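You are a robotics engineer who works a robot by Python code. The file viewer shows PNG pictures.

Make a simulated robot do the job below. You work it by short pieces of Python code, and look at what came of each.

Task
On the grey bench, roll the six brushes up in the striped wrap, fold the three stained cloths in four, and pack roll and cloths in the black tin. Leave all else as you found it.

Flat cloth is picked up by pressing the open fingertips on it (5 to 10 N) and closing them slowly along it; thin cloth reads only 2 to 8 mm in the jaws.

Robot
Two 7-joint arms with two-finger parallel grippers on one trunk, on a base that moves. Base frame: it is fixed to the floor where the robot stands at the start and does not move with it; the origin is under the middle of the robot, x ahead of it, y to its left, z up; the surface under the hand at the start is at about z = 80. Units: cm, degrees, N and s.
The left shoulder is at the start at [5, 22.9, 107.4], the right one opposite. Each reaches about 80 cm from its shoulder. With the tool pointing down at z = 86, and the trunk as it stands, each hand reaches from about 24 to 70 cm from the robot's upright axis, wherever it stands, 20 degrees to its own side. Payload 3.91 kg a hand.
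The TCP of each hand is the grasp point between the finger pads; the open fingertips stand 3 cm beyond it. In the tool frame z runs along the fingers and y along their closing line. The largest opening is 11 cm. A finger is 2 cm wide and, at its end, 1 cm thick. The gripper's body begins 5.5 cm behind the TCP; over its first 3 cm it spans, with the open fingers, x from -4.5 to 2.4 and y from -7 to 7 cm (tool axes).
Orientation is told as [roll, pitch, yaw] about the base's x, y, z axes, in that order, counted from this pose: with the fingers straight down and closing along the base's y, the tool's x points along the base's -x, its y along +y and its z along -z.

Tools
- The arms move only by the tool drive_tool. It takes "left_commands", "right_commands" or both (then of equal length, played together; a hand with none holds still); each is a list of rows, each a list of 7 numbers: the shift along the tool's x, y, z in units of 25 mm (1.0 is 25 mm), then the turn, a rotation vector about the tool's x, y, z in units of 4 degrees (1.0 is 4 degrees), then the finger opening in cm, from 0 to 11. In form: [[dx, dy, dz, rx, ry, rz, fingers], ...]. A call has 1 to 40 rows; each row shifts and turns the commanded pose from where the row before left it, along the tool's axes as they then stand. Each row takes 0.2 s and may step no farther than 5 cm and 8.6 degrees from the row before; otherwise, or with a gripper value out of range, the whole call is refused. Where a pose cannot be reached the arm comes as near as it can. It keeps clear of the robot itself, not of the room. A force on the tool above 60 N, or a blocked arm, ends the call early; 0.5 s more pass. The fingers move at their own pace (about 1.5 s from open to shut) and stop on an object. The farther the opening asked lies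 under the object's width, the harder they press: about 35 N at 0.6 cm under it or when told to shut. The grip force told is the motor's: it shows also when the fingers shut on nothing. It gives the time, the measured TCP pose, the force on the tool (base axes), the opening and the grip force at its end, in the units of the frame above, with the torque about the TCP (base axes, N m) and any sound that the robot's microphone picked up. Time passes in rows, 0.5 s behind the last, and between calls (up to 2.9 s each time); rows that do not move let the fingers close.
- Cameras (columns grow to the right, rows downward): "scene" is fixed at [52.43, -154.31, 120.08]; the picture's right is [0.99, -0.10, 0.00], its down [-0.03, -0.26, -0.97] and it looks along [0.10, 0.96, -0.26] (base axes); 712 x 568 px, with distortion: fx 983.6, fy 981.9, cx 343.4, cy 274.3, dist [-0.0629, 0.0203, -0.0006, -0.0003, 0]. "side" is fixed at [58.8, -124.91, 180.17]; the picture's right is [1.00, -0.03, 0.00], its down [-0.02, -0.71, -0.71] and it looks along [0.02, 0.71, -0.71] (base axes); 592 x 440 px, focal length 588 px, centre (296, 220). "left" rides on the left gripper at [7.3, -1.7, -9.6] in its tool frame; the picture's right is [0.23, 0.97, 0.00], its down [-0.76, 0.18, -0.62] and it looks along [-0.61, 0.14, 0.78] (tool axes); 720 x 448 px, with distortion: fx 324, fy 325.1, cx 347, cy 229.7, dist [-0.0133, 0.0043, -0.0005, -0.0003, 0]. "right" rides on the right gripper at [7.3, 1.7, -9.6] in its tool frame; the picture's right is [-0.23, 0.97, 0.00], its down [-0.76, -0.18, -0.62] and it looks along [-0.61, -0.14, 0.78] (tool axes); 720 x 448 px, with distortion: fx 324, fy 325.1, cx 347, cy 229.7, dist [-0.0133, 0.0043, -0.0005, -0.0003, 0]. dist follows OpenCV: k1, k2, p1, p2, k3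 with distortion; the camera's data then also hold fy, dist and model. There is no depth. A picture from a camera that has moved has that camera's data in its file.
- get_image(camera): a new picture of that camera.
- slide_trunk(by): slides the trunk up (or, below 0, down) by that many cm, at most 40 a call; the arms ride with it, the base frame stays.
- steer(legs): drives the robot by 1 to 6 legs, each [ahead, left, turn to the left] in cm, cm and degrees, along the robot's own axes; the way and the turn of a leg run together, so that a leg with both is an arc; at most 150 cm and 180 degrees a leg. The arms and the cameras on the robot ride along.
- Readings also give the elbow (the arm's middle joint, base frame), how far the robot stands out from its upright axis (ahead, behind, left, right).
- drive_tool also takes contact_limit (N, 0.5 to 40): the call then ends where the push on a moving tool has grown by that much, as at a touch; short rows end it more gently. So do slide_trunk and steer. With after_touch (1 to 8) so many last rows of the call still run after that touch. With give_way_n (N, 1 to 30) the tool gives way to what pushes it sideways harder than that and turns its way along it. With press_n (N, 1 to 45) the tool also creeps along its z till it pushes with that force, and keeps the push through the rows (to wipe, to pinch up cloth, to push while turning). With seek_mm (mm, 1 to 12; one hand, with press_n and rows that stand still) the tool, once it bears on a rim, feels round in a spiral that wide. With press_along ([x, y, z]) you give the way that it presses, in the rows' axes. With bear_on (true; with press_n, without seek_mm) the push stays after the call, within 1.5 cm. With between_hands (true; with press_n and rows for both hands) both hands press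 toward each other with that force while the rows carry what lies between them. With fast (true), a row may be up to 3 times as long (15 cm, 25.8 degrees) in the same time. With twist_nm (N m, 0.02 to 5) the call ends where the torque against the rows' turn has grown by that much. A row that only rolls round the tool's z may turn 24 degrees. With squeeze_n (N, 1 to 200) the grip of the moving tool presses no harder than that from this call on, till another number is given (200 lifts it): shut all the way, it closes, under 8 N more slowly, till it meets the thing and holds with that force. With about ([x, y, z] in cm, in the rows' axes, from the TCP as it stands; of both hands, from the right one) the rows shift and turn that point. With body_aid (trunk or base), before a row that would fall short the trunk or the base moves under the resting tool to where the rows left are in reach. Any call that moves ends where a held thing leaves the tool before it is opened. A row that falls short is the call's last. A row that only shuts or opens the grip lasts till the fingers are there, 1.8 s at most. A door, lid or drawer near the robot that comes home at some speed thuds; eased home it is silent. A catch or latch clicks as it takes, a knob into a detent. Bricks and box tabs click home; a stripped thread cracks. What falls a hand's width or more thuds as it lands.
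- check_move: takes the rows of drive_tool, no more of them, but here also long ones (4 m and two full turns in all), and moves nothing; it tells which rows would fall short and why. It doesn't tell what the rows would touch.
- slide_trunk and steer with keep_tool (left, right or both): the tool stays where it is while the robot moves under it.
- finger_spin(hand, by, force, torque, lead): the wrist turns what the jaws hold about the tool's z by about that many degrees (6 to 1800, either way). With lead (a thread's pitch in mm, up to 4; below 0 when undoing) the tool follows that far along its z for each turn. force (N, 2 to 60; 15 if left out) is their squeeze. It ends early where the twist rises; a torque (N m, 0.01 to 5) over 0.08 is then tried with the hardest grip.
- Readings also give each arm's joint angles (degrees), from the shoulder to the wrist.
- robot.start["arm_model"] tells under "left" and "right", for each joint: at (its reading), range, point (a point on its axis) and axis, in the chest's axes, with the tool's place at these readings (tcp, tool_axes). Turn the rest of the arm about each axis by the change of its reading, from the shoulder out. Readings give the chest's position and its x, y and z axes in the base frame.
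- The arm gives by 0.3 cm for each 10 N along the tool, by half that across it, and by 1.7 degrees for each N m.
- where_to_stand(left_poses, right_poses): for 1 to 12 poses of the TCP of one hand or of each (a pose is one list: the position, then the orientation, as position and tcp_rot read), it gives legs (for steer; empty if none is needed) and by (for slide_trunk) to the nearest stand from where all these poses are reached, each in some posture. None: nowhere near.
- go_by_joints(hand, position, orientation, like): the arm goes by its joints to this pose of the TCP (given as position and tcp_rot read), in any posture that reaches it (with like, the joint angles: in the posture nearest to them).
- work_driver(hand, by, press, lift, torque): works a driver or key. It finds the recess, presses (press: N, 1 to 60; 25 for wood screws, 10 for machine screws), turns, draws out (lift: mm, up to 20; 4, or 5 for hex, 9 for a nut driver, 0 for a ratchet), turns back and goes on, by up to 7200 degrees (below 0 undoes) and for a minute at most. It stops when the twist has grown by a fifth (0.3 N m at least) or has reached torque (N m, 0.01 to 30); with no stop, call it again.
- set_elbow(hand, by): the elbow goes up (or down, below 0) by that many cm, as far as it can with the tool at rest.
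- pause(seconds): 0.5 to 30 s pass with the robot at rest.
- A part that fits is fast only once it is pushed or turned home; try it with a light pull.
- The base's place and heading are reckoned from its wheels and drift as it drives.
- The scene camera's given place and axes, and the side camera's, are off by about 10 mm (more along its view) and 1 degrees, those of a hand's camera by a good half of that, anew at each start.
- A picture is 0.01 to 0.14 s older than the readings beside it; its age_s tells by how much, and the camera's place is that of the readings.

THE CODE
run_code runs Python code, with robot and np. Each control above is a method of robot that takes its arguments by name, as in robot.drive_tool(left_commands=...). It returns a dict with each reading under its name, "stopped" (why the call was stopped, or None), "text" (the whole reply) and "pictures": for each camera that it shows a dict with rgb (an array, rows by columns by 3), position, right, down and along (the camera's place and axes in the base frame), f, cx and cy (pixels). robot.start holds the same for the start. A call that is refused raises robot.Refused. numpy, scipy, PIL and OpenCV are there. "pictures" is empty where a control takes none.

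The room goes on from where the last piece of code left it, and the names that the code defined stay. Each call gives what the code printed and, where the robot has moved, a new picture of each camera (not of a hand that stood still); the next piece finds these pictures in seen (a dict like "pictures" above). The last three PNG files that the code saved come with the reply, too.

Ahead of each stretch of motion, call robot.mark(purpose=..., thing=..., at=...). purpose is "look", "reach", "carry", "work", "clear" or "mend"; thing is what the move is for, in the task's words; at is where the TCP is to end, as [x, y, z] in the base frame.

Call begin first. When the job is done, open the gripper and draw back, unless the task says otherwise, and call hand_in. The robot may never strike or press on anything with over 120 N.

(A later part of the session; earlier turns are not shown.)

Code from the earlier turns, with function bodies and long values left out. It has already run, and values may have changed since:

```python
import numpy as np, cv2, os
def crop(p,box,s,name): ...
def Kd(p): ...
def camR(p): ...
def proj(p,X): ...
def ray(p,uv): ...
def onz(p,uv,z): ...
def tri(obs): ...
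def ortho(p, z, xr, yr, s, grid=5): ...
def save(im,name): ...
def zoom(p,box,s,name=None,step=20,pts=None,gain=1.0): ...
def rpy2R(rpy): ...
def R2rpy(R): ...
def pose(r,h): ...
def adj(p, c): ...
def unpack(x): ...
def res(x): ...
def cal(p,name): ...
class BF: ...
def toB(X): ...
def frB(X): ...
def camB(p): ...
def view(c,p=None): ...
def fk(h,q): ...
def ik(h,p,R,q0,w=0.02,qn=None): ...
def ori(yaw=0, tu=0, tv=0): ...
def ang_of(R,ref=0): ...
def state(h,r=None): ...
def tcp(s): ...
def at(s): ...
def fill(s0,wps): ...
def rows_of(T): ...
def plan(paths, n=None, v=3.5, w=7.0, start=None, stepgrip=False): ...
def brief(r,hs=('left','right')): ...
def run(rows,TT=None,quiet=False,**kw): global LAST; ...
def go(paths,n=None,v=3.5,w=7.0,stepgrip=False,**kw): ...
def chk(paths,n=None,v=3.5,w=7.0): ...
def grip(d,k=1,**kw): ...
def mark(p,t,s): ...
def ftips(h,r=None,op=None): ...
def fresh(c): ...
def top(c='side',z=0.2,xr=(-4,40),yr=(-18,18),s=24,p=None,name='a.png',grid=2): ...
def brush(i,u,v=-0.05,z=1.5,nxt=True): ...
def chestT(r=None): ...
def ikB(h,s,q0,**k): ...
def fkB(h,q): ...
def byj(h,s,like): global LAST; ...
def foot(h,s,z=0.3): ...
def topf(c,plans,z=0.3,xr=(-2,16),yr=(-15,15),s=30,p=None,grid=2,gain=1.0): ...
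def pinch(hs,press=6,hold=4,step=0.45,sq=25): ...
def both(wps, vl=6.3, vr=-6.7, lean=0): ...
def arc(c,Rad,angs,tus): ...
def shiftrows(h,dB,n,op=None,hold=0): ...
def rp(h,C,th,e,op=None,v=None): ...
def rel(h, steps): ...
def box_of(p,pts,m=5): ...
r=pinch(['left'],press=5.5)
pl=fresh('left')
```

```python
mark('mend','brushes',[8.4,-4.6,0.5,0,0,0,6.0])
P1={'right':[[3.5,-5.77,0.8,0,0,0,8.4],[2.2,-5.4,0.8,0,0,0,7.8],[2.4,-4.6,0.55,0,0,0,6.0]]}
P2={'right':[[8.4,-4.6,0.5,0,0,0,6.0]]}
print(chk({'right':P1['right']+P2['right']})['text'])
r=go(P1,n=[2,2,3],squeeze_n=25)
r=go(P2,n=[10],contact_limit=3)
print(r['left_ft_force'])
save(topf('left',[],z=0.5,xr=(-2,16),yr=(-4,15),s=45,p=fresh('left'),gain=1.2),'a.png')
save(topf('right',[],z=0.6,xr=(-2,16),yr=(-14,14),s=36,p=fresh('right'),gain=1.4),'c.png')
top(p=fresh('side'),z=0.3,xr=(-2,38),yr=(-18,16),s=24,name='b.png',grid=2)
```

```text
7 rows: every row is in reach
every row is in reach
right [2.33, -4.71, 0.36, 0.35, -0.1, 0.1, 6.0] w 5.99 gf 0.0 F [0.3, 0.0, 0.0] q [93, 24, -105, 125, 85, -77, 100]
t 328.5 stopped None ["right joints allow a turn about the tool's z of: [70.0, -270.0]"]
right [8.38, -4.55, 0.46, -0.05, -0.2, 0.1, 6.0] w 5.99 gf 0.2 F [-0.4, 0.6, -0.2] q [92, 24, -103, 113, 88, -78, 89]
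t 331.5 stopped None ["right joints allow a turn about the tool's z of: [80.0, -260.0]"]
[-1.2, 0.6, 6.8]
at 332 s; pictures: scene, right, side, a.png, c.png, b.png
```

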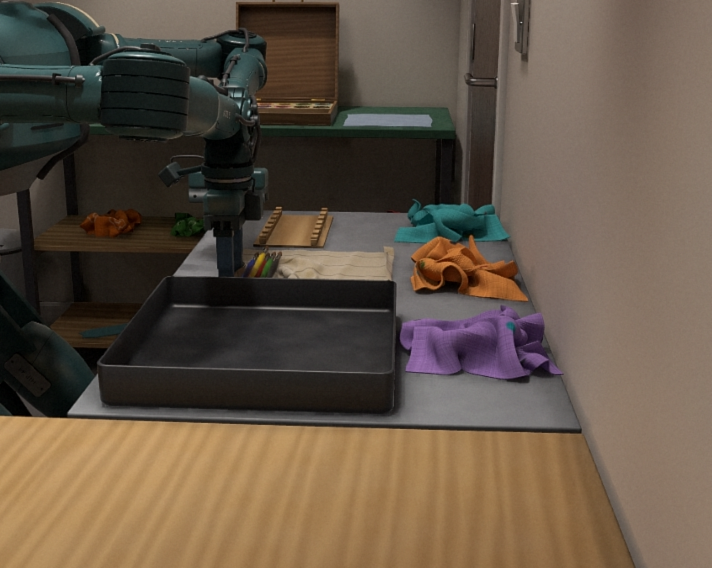

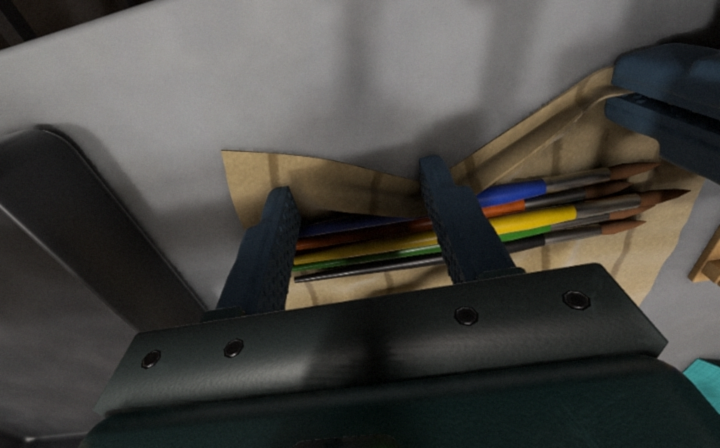

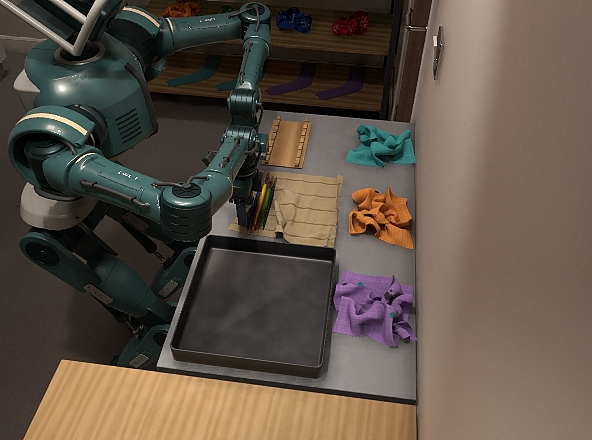

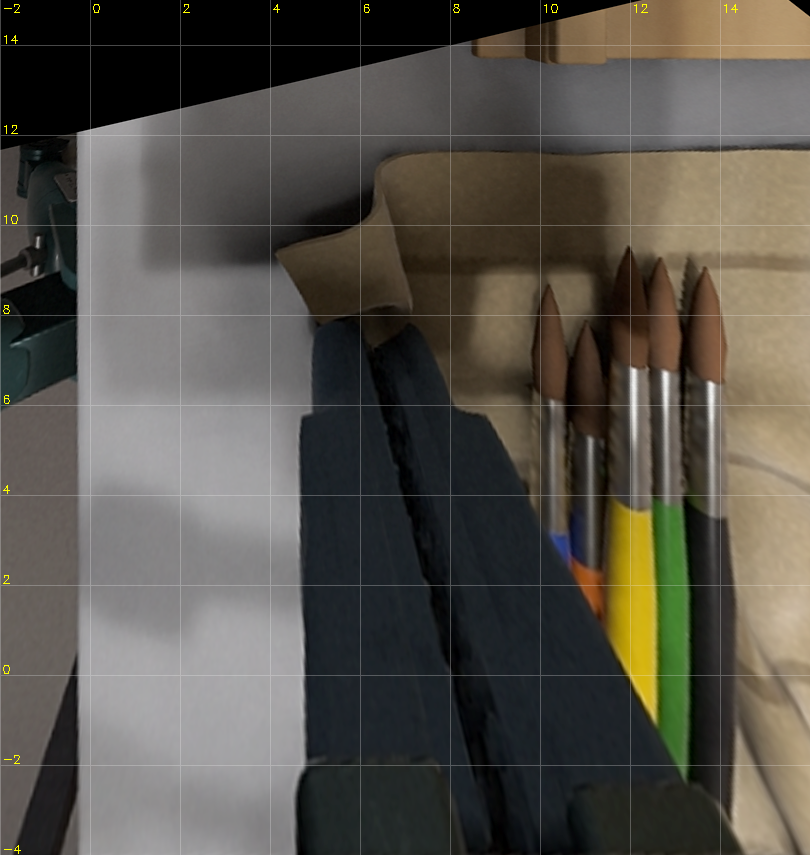

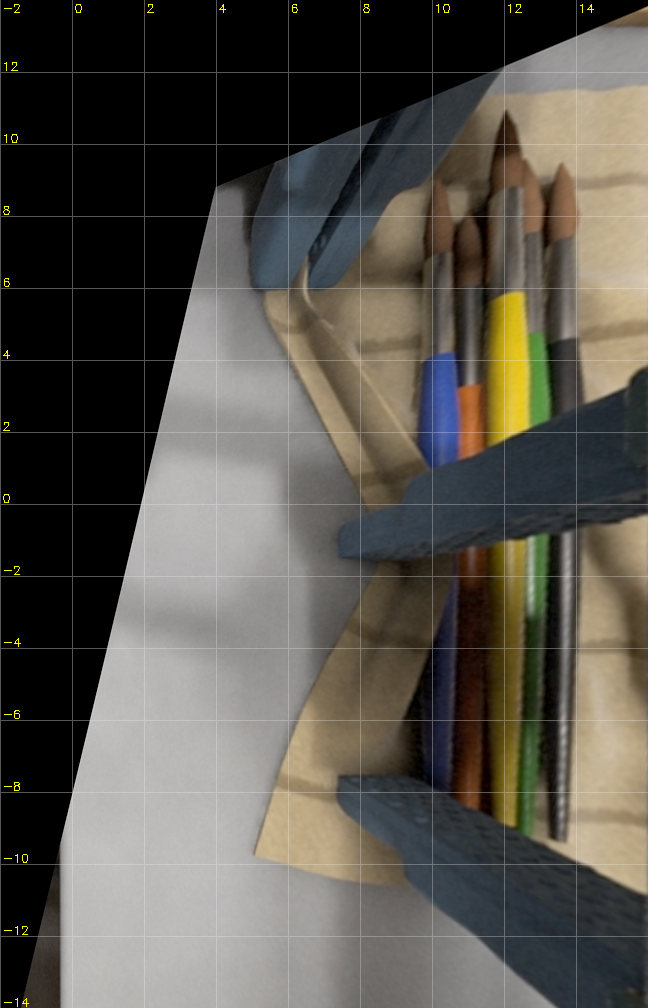

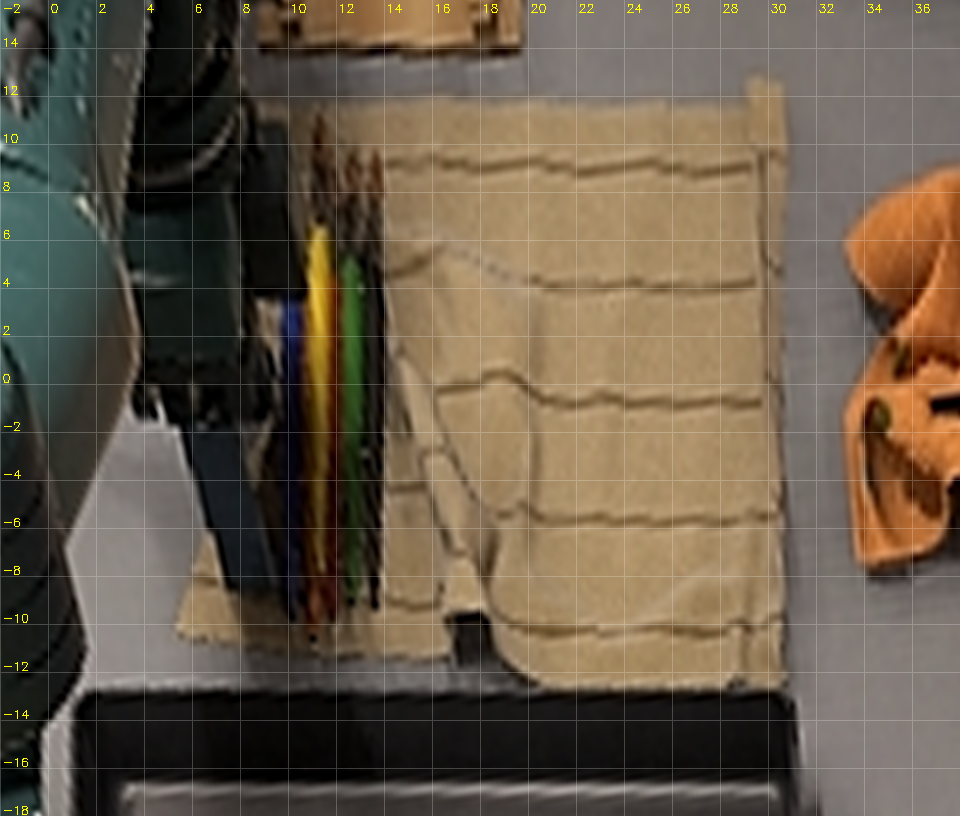

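```python
pr=fresh('right')
zoom(pr,(200,50,720,300),2.5,'a.png',step=0,gain=1.6)
```

```text
at 332 s; pictures: a.png
```

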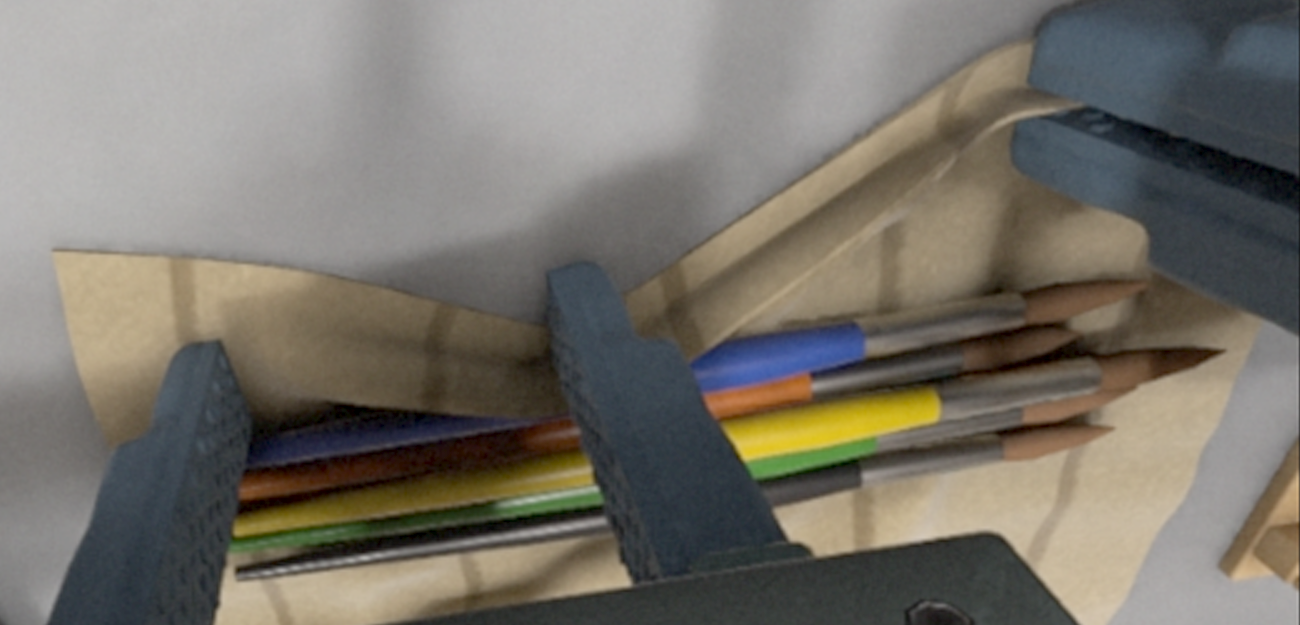

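```python
mark('mend','striped wrap',[3.4,-4.6,0.42,0,0,0,6.0])
r=go({'right':[[7.6,-4.6,0.40,0,0,0,6.0],[3.4,-4.6,0.42,0,0,0,6.0]]},n=[2,6],contact_limit=5)
print(r['left_ft_force'])
save(topf('right',[],z=0.6,xr=(-2,16),yr=(-14,14),s=36,p=fresh('right'),gain=1.4),'c.png')
top(p=fresh('side'),z=0.3,xr=(-2,38),yr=(-18,16),s=24,name='b.png',grid=2)
```

```text
right [3.4, -4.61, 0.42, -0.05, 0.4, -0.4, 6.0] w 5.99 gf 0.1 F [0.3, 0.2, -0.1] q [92, 24, -104, 123, 84, -78, 99]
t 334.2 stopped None ["right joints allow a turn about the tool's z of: [70.0, -270.0]"]
[-0.2, 0.2, 7.0]
at 334 s; pictures: scene, right, side, c.png, b.png
```

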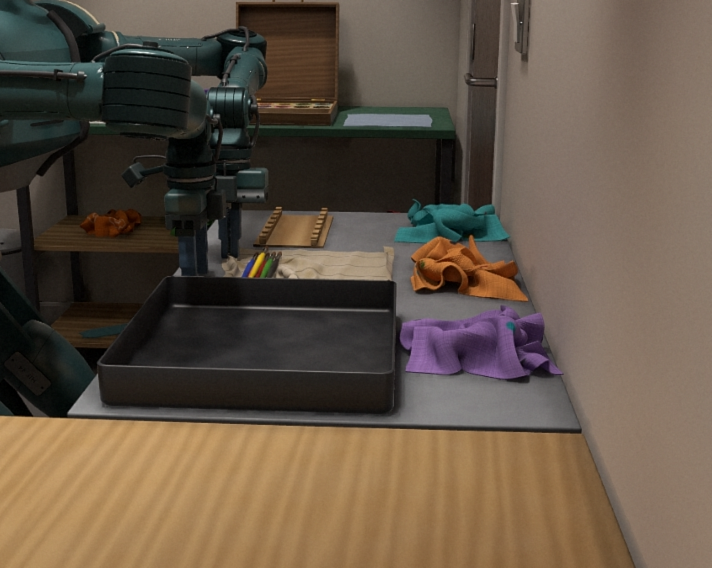

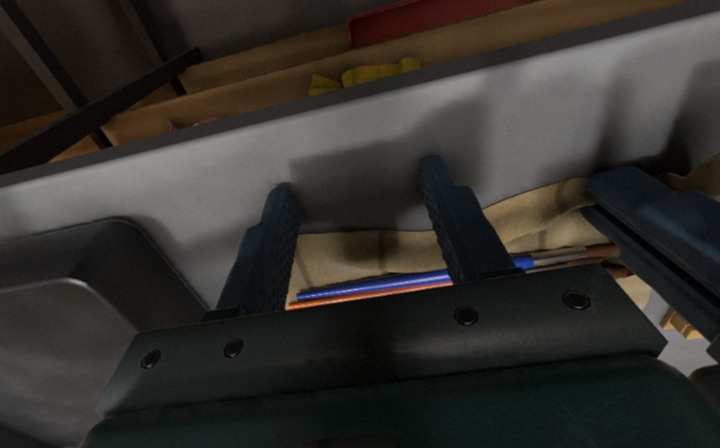

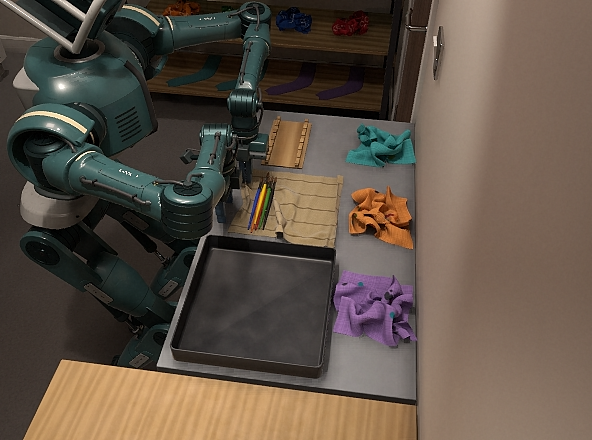

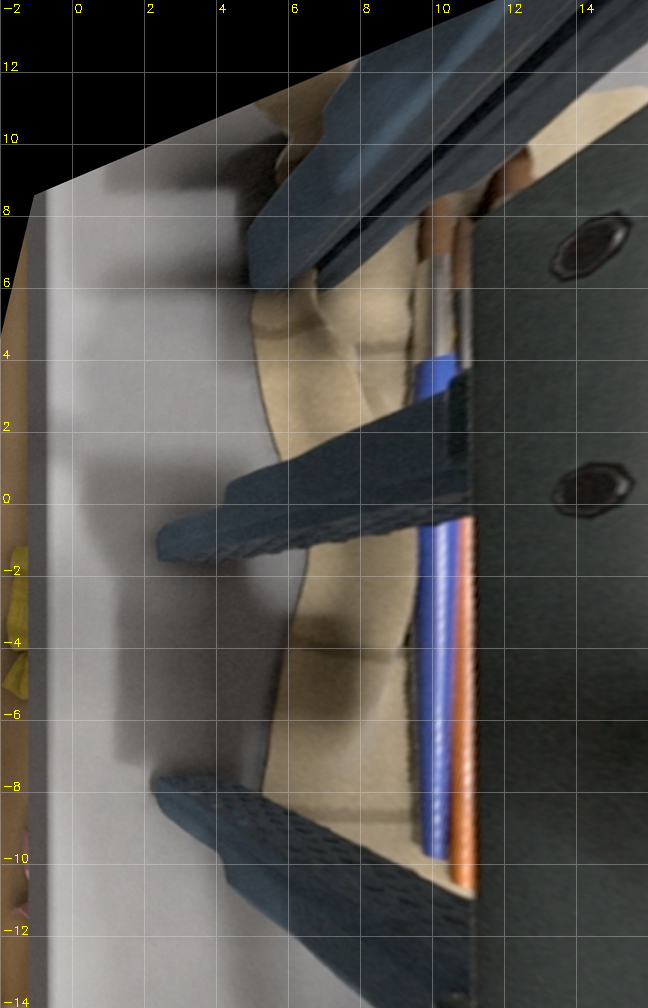

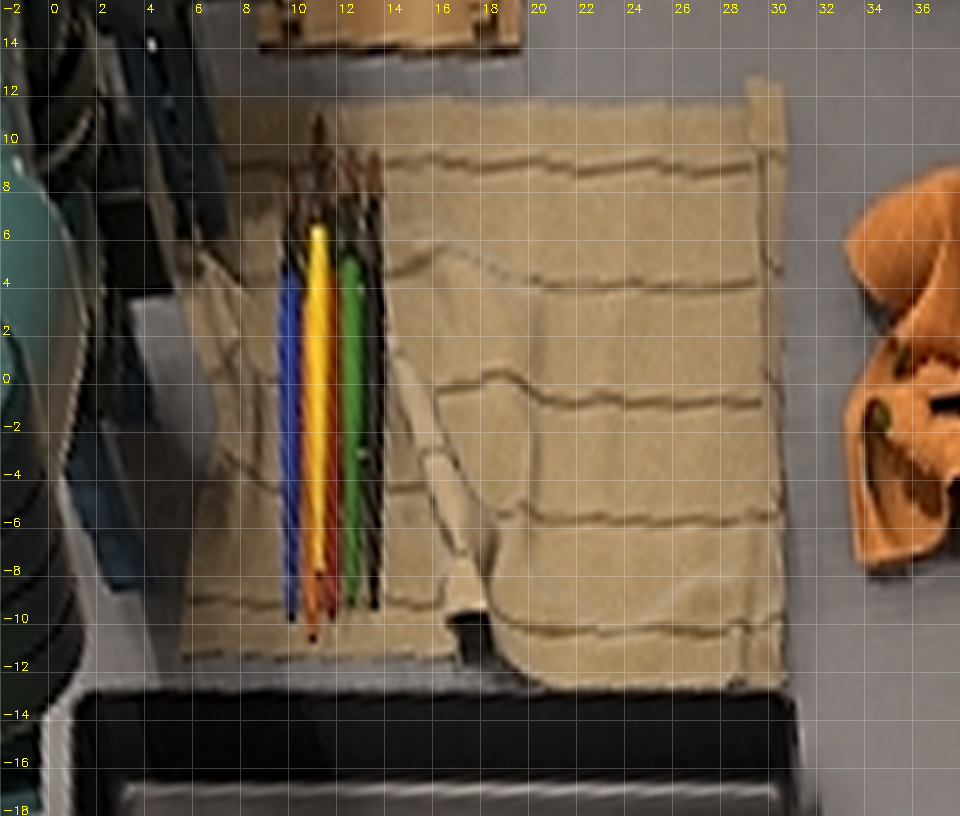

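```python
mark('reach','striped wrap',[7.2,-7.2,0.45,90,0,6,2.6])
r=go({'right':[[3.6,-5.6,1.8,18,0,1,5.2],[6.6,-7.2,2.6,78,0,5,2.6],[7.1,-7.2,1.3,90,0,6,2.6]]})
pr=fresh('right')
save(topf('right',[[7.1,-7.2,0.45,90,0,6,2.6]],z=0.4,xr=(0,18),yr=(-14,6),s=45,p=pr,gain=1.4),'c.png')
```

```text
right [7.11, -7.19, 1.24, 89.87, -0.19, 6.0, 2.6] w 2.59 gf 0.1 F [0.0, 0.3, -0.3] q [92, 34, -104, 121, 86, -72, -3]
t 337.6 stopped None ["right joints allow a turn about the tool's z of: [170.0, -160.0]"]
at 338 s; pictures: scene, right, side, c.png
```

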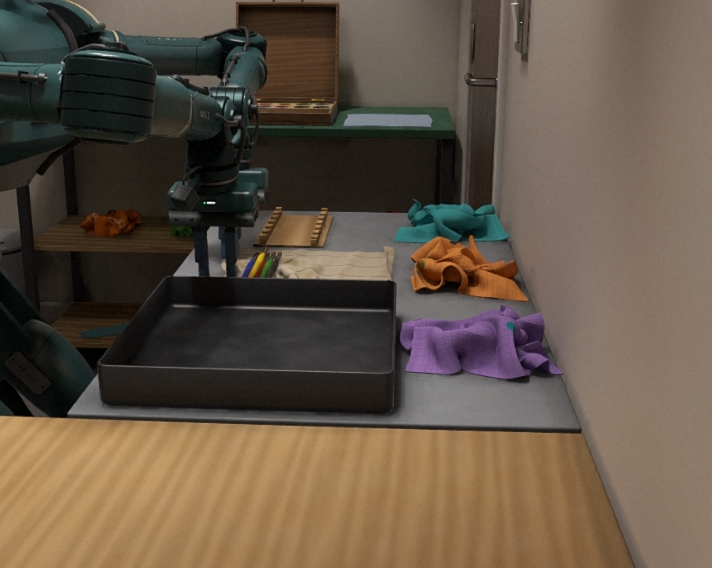

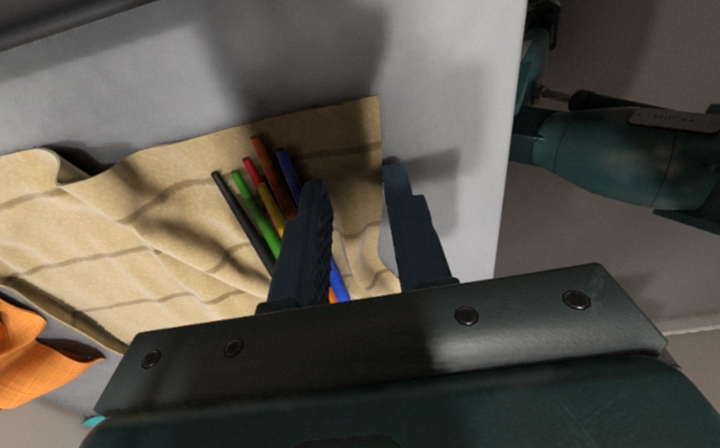

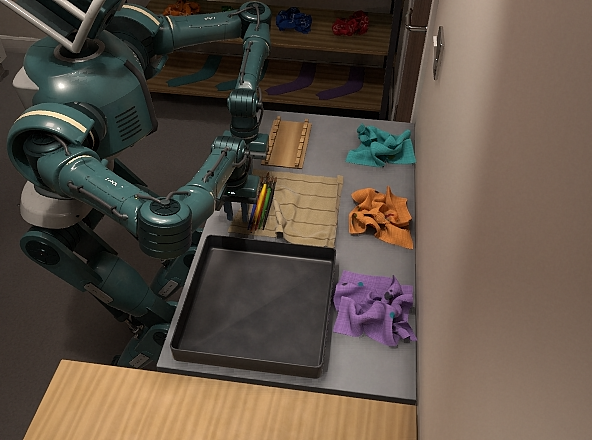

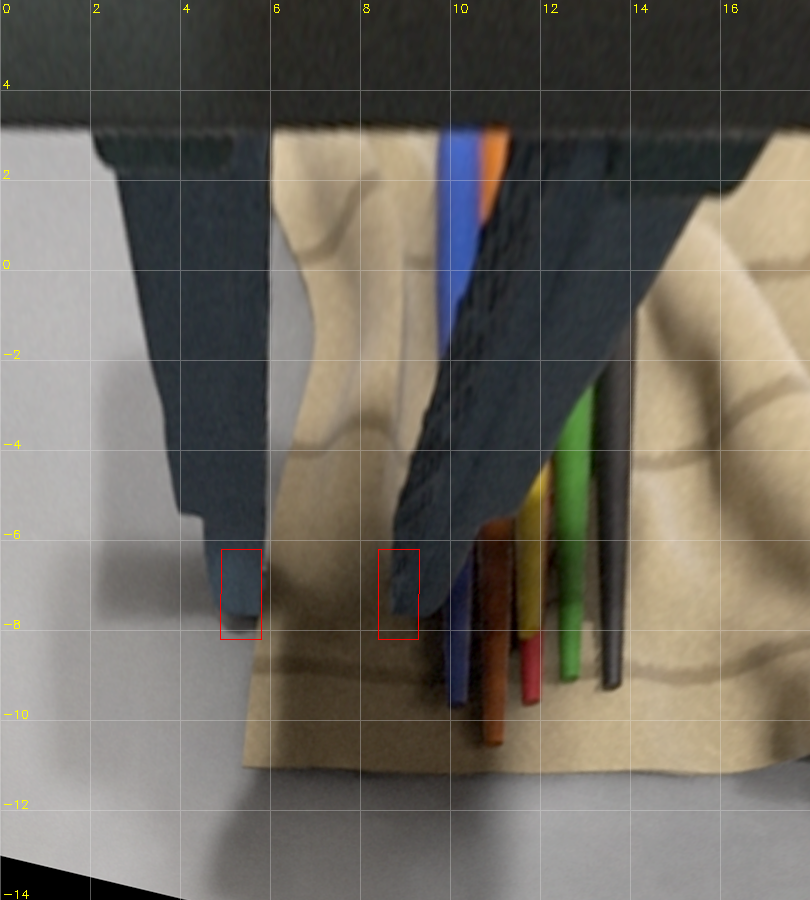

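```python
r=go({'right':[[7.5,-7.4,0.55,90,0,5,2.6]]},n=[3])
r=pinch(['right'],press=5.5)
pr=fresh('right')
save(topf('right',[],z=0.4,xr=(0,18),yr=(-14,6),s=45,p=pr,gain=1.4),'c.png')
top(p=fresh('side'),z=0.3,xr=(-2,38),yr=(-18,16),s=24,name='b.png',grid=2)
```

```text
right [7.55, -7.4, 0.54, 89.85, 0.01, 5.3, 2.6] w 2.59 gf 0.0 F [0.1, 0.4, -0.2] q [92, 34, -104, 120, 85, -72, -4]
t 338.5 stopped None ["right joints allow a turn about the tool's z of: [180.0, -160.0]"]
right [7.54, -7.31, 0.34, 90.34, 0.07, 5.2, 0.0] w 0.22 gf 21.6 F [-0.8, 1.2, 6.3] q [92, 34, -104, 119, 85, -72, -4]
t 342.1 stopped None ["right joints allow a turn about the tool's z of: [180.0, -160.0]"]
at 342 s; pictures: scene, right, side, c.png, b.png
```

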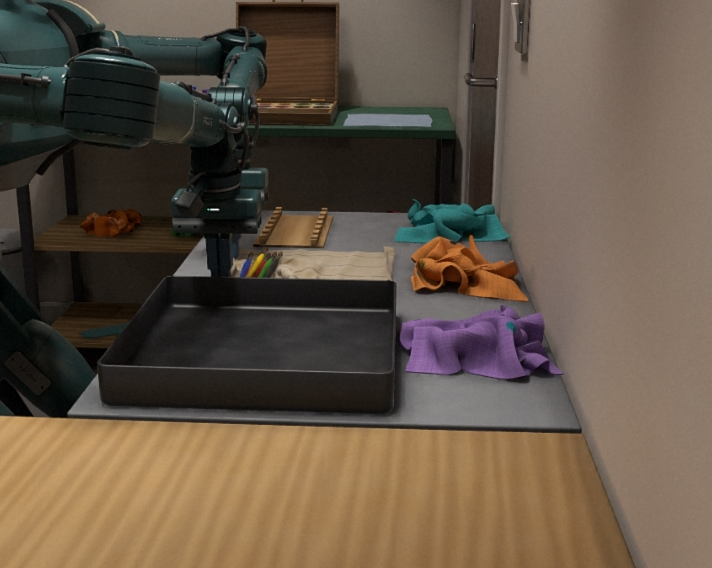

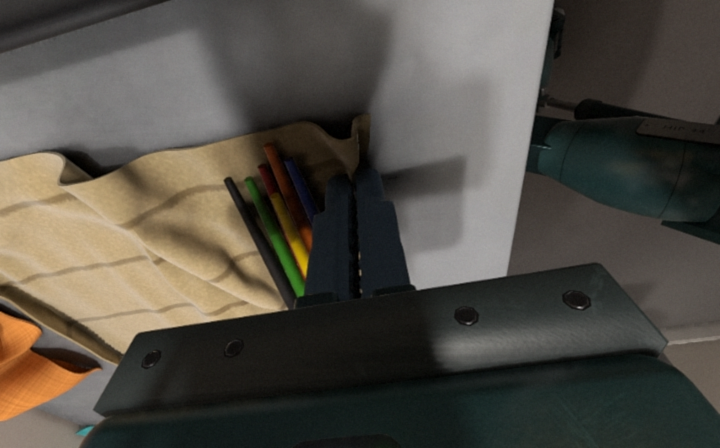

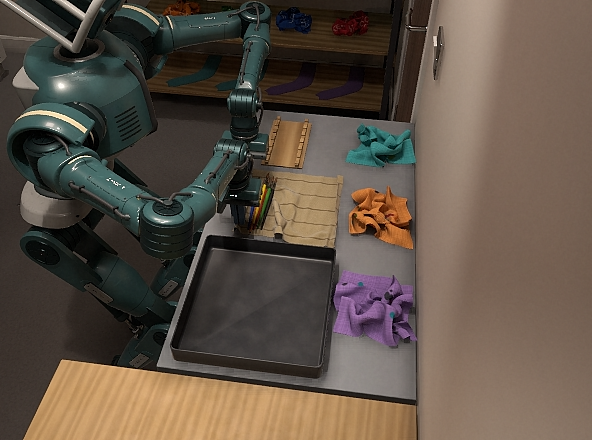

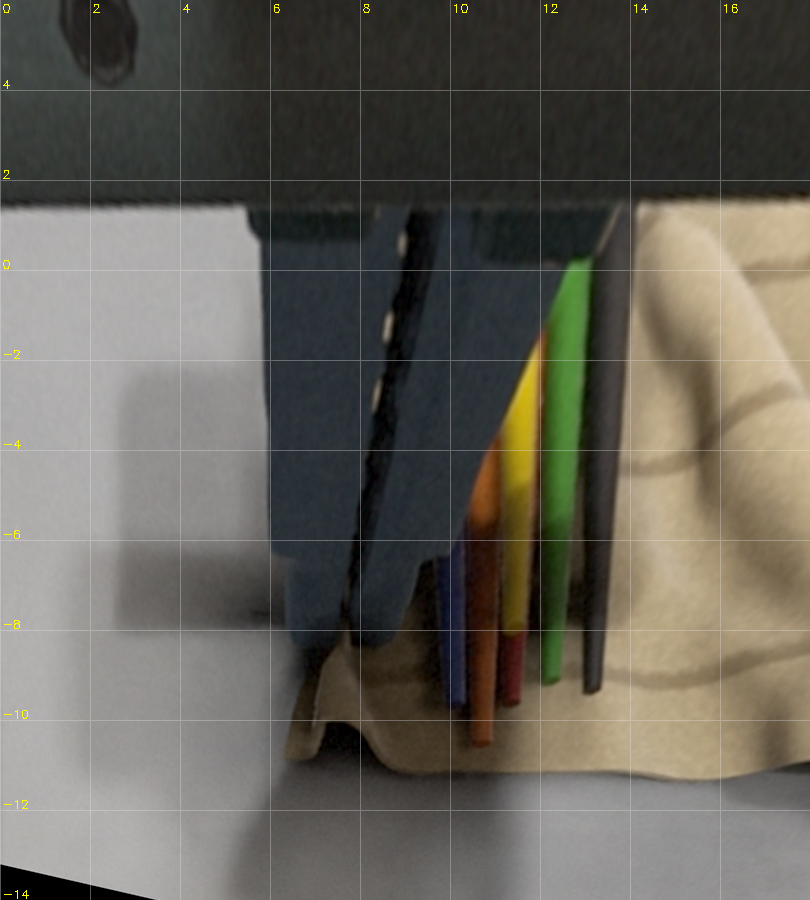

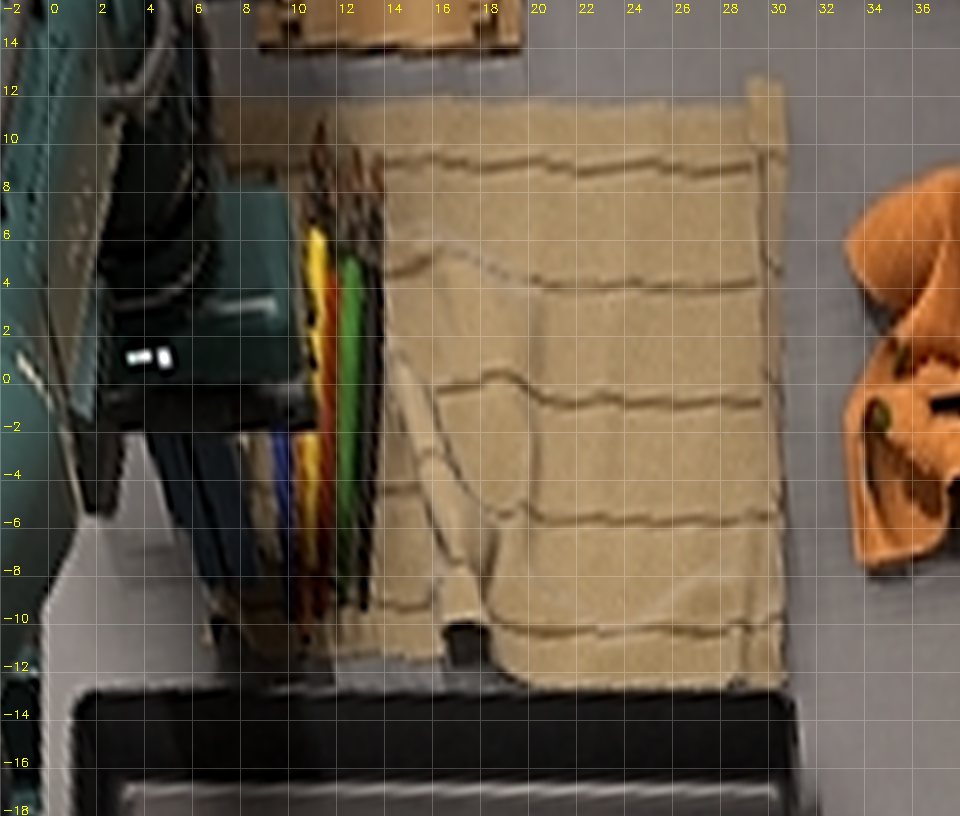

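```python
mark('work','striped wrap',[10.9,6.9,5.0,-90,-15,-5,0])
L=[[6.1,6.95,0.8,-90,0,-6,0],[6.3,7.0,1.4,-90,0,-6,0],[8.3,7.0,3.0,-90,-6,-6,0],[11.0,7.0,5.0,-90,-16,-6,0]]
R=[[6.6,-7.4,0.65,90,0,5,0],[5.5,-7.5,1.2,90,0,6,0],[7.8,-7.5,3.1,90,-6,6,0],[11.0,-7.5,5.3,90,-16,6,0]]
r=go({'left':L,'right':R},n=[2,3,4,6])
pr=fresh('right');pl=fresh('left')
top(p=fresh('side'),z=0.3,xr=(-2,38),yr=(-18,16),s=24,name='b.png',grid=2)
zoom(fresh('scene'),(170,190,400,300),5,'a.png',step=0,gain=1.2)
```

```text
left [10.97, 7.0, 4.77, -90.01, -15.92, -6.03, 0.0] w 0.24 gf 21.1 F [-0.7, -0.0, 0.0] q [89, 30, -94, 99, 105, -86, -21]
right [11.04, -7.53, 5.04, 89.92, -16.01, 6.06, 0.0] w 0.22 gf 21.4 F [-0.2, 0.6, -0.5] q [92, 31, -97, 100, 108, -84, -22]
t 345.5 stopped None ["left joints allow a turn about the tool's z of: [150.0, -220.0]", "right joints allow a turn about the tool's z of: [220.0, -150.0]"]
at 346 s; pictures: scene, right, left, side, b.png, a.png
```

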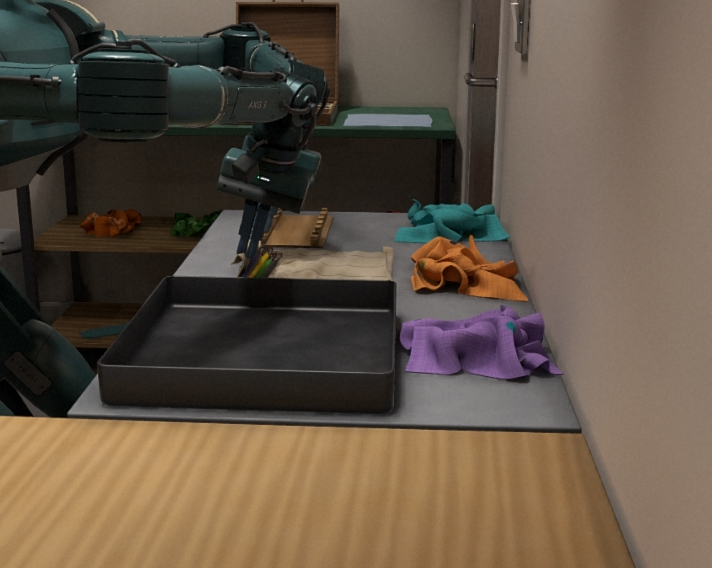

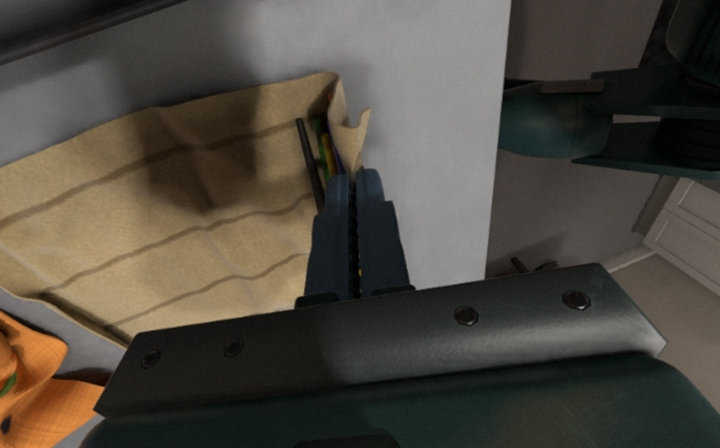

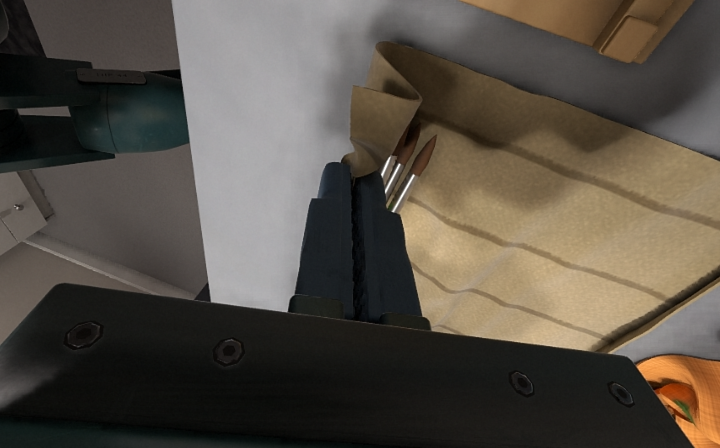

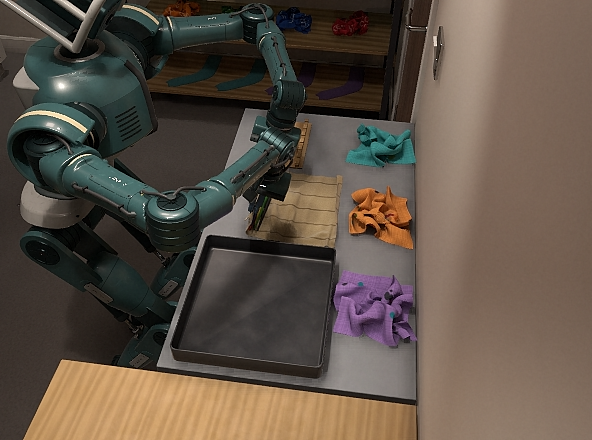

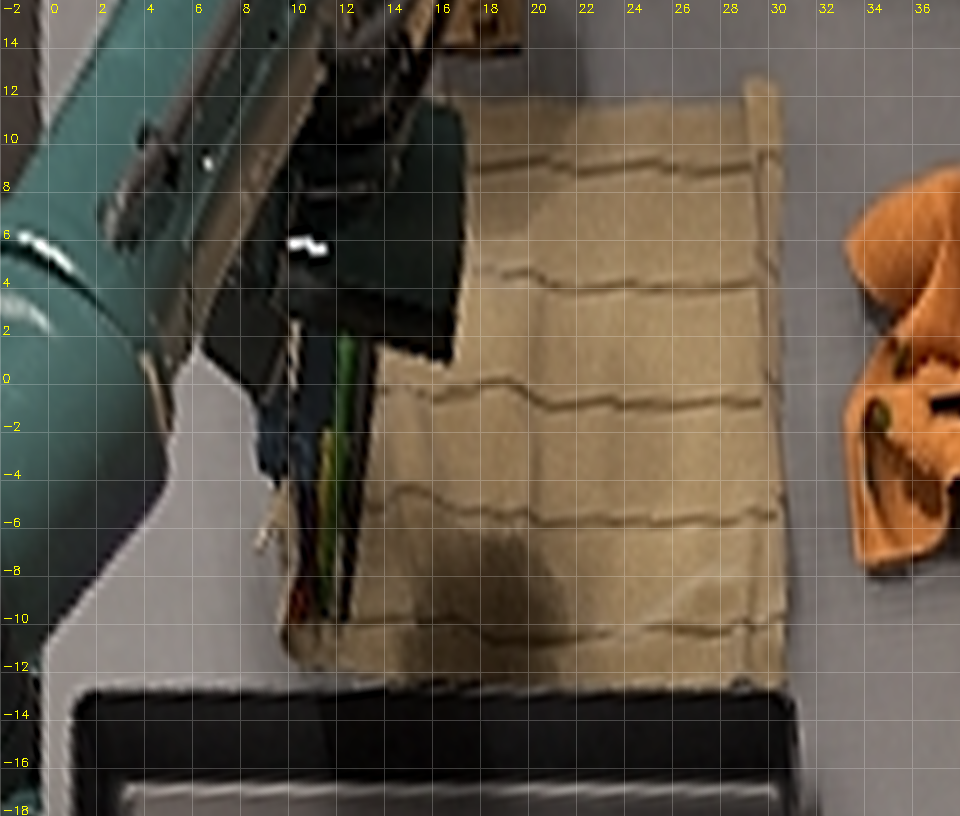

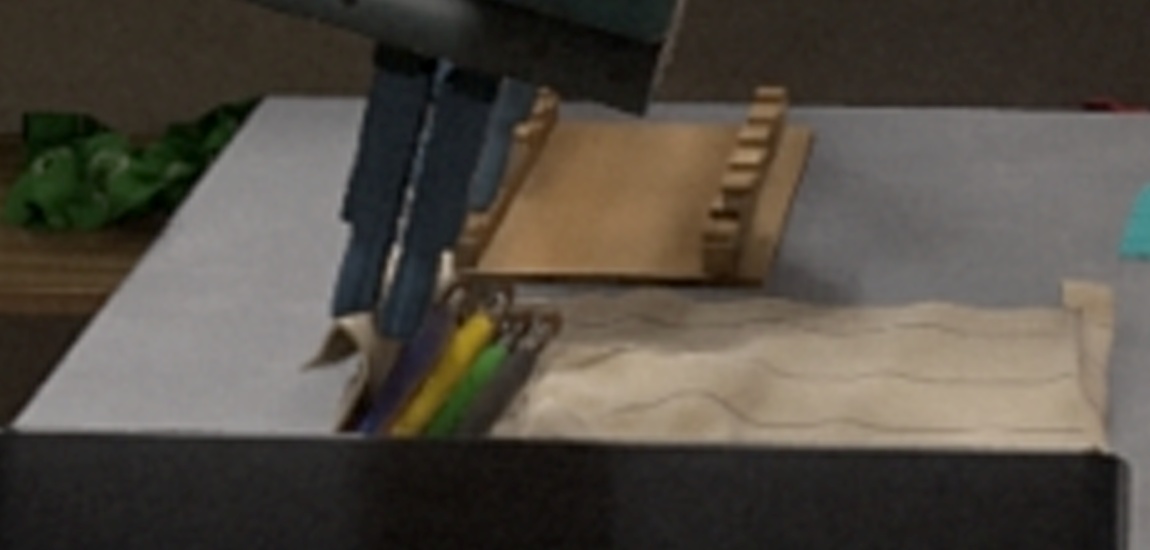

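```python
mark('work','striped wrap',[15.0,7.0,2.9,-90,-38,-5,0])
L=[[12.6,7.0,5.2,-90,-24,-6,0],[14.3,7.0,4.3,-90,-32,-6,0],[15.0,7.0,2.9,-90,-38,-6,0]]
R=[[12.7,-7.5,5.5,90,-24,6,0],[14.4,-7.5,4.4,90,-32,6,0],[15.1,-7.5,2.8,90,-38,6,0]]
print(chk({'left':L,'right':R})['text'])
r=go({'left':L,'right':R},n=[3,3,4])
pr=fresh('right');pl=fresh('left')
top(p=fresh('side'),z=0.3,xr=(-2,38),yr=(-18,16),s=24,name='b.png',grid=2)
zoom(fresh('scene'),(170,190,400,300),5,'a.png',step=0,gain=1.2)
save(np.vstack([zoom(pl,(230,10,530,250),3,step=0,gain=1.2),zoom(pr,(200,10,500,250),3,step=0,gain=1.4)]),'c.png')
```

```text
7 rows: every row is in reach
every row is in reach
left [14.97, 7.06, 2.81, -89.89, -38.04, -5.93, 0.0] w 0.24 gf 21.2 F [-0.6, -0.1, 0.1] q [83, 16, -93, 63, 118, -104, -39]
right [15.1, -7.5, 2.76, 90.01, -38.14, 6.23, 0.0] w 0.22 gf 22.0 F [-0.9, 0.4, -0.4] q [84, 17, -96, 64, 121, -102, -40]
t 348.1 stopped None ["left joints allow a turn about the tool's z of: [130.0, -230.0]", "right joints allow a turn about the tool's z of: [230.0, -130.0]"]
at 348 s; pictures: scene, right, left, side, b.png, a.png, c.png
```

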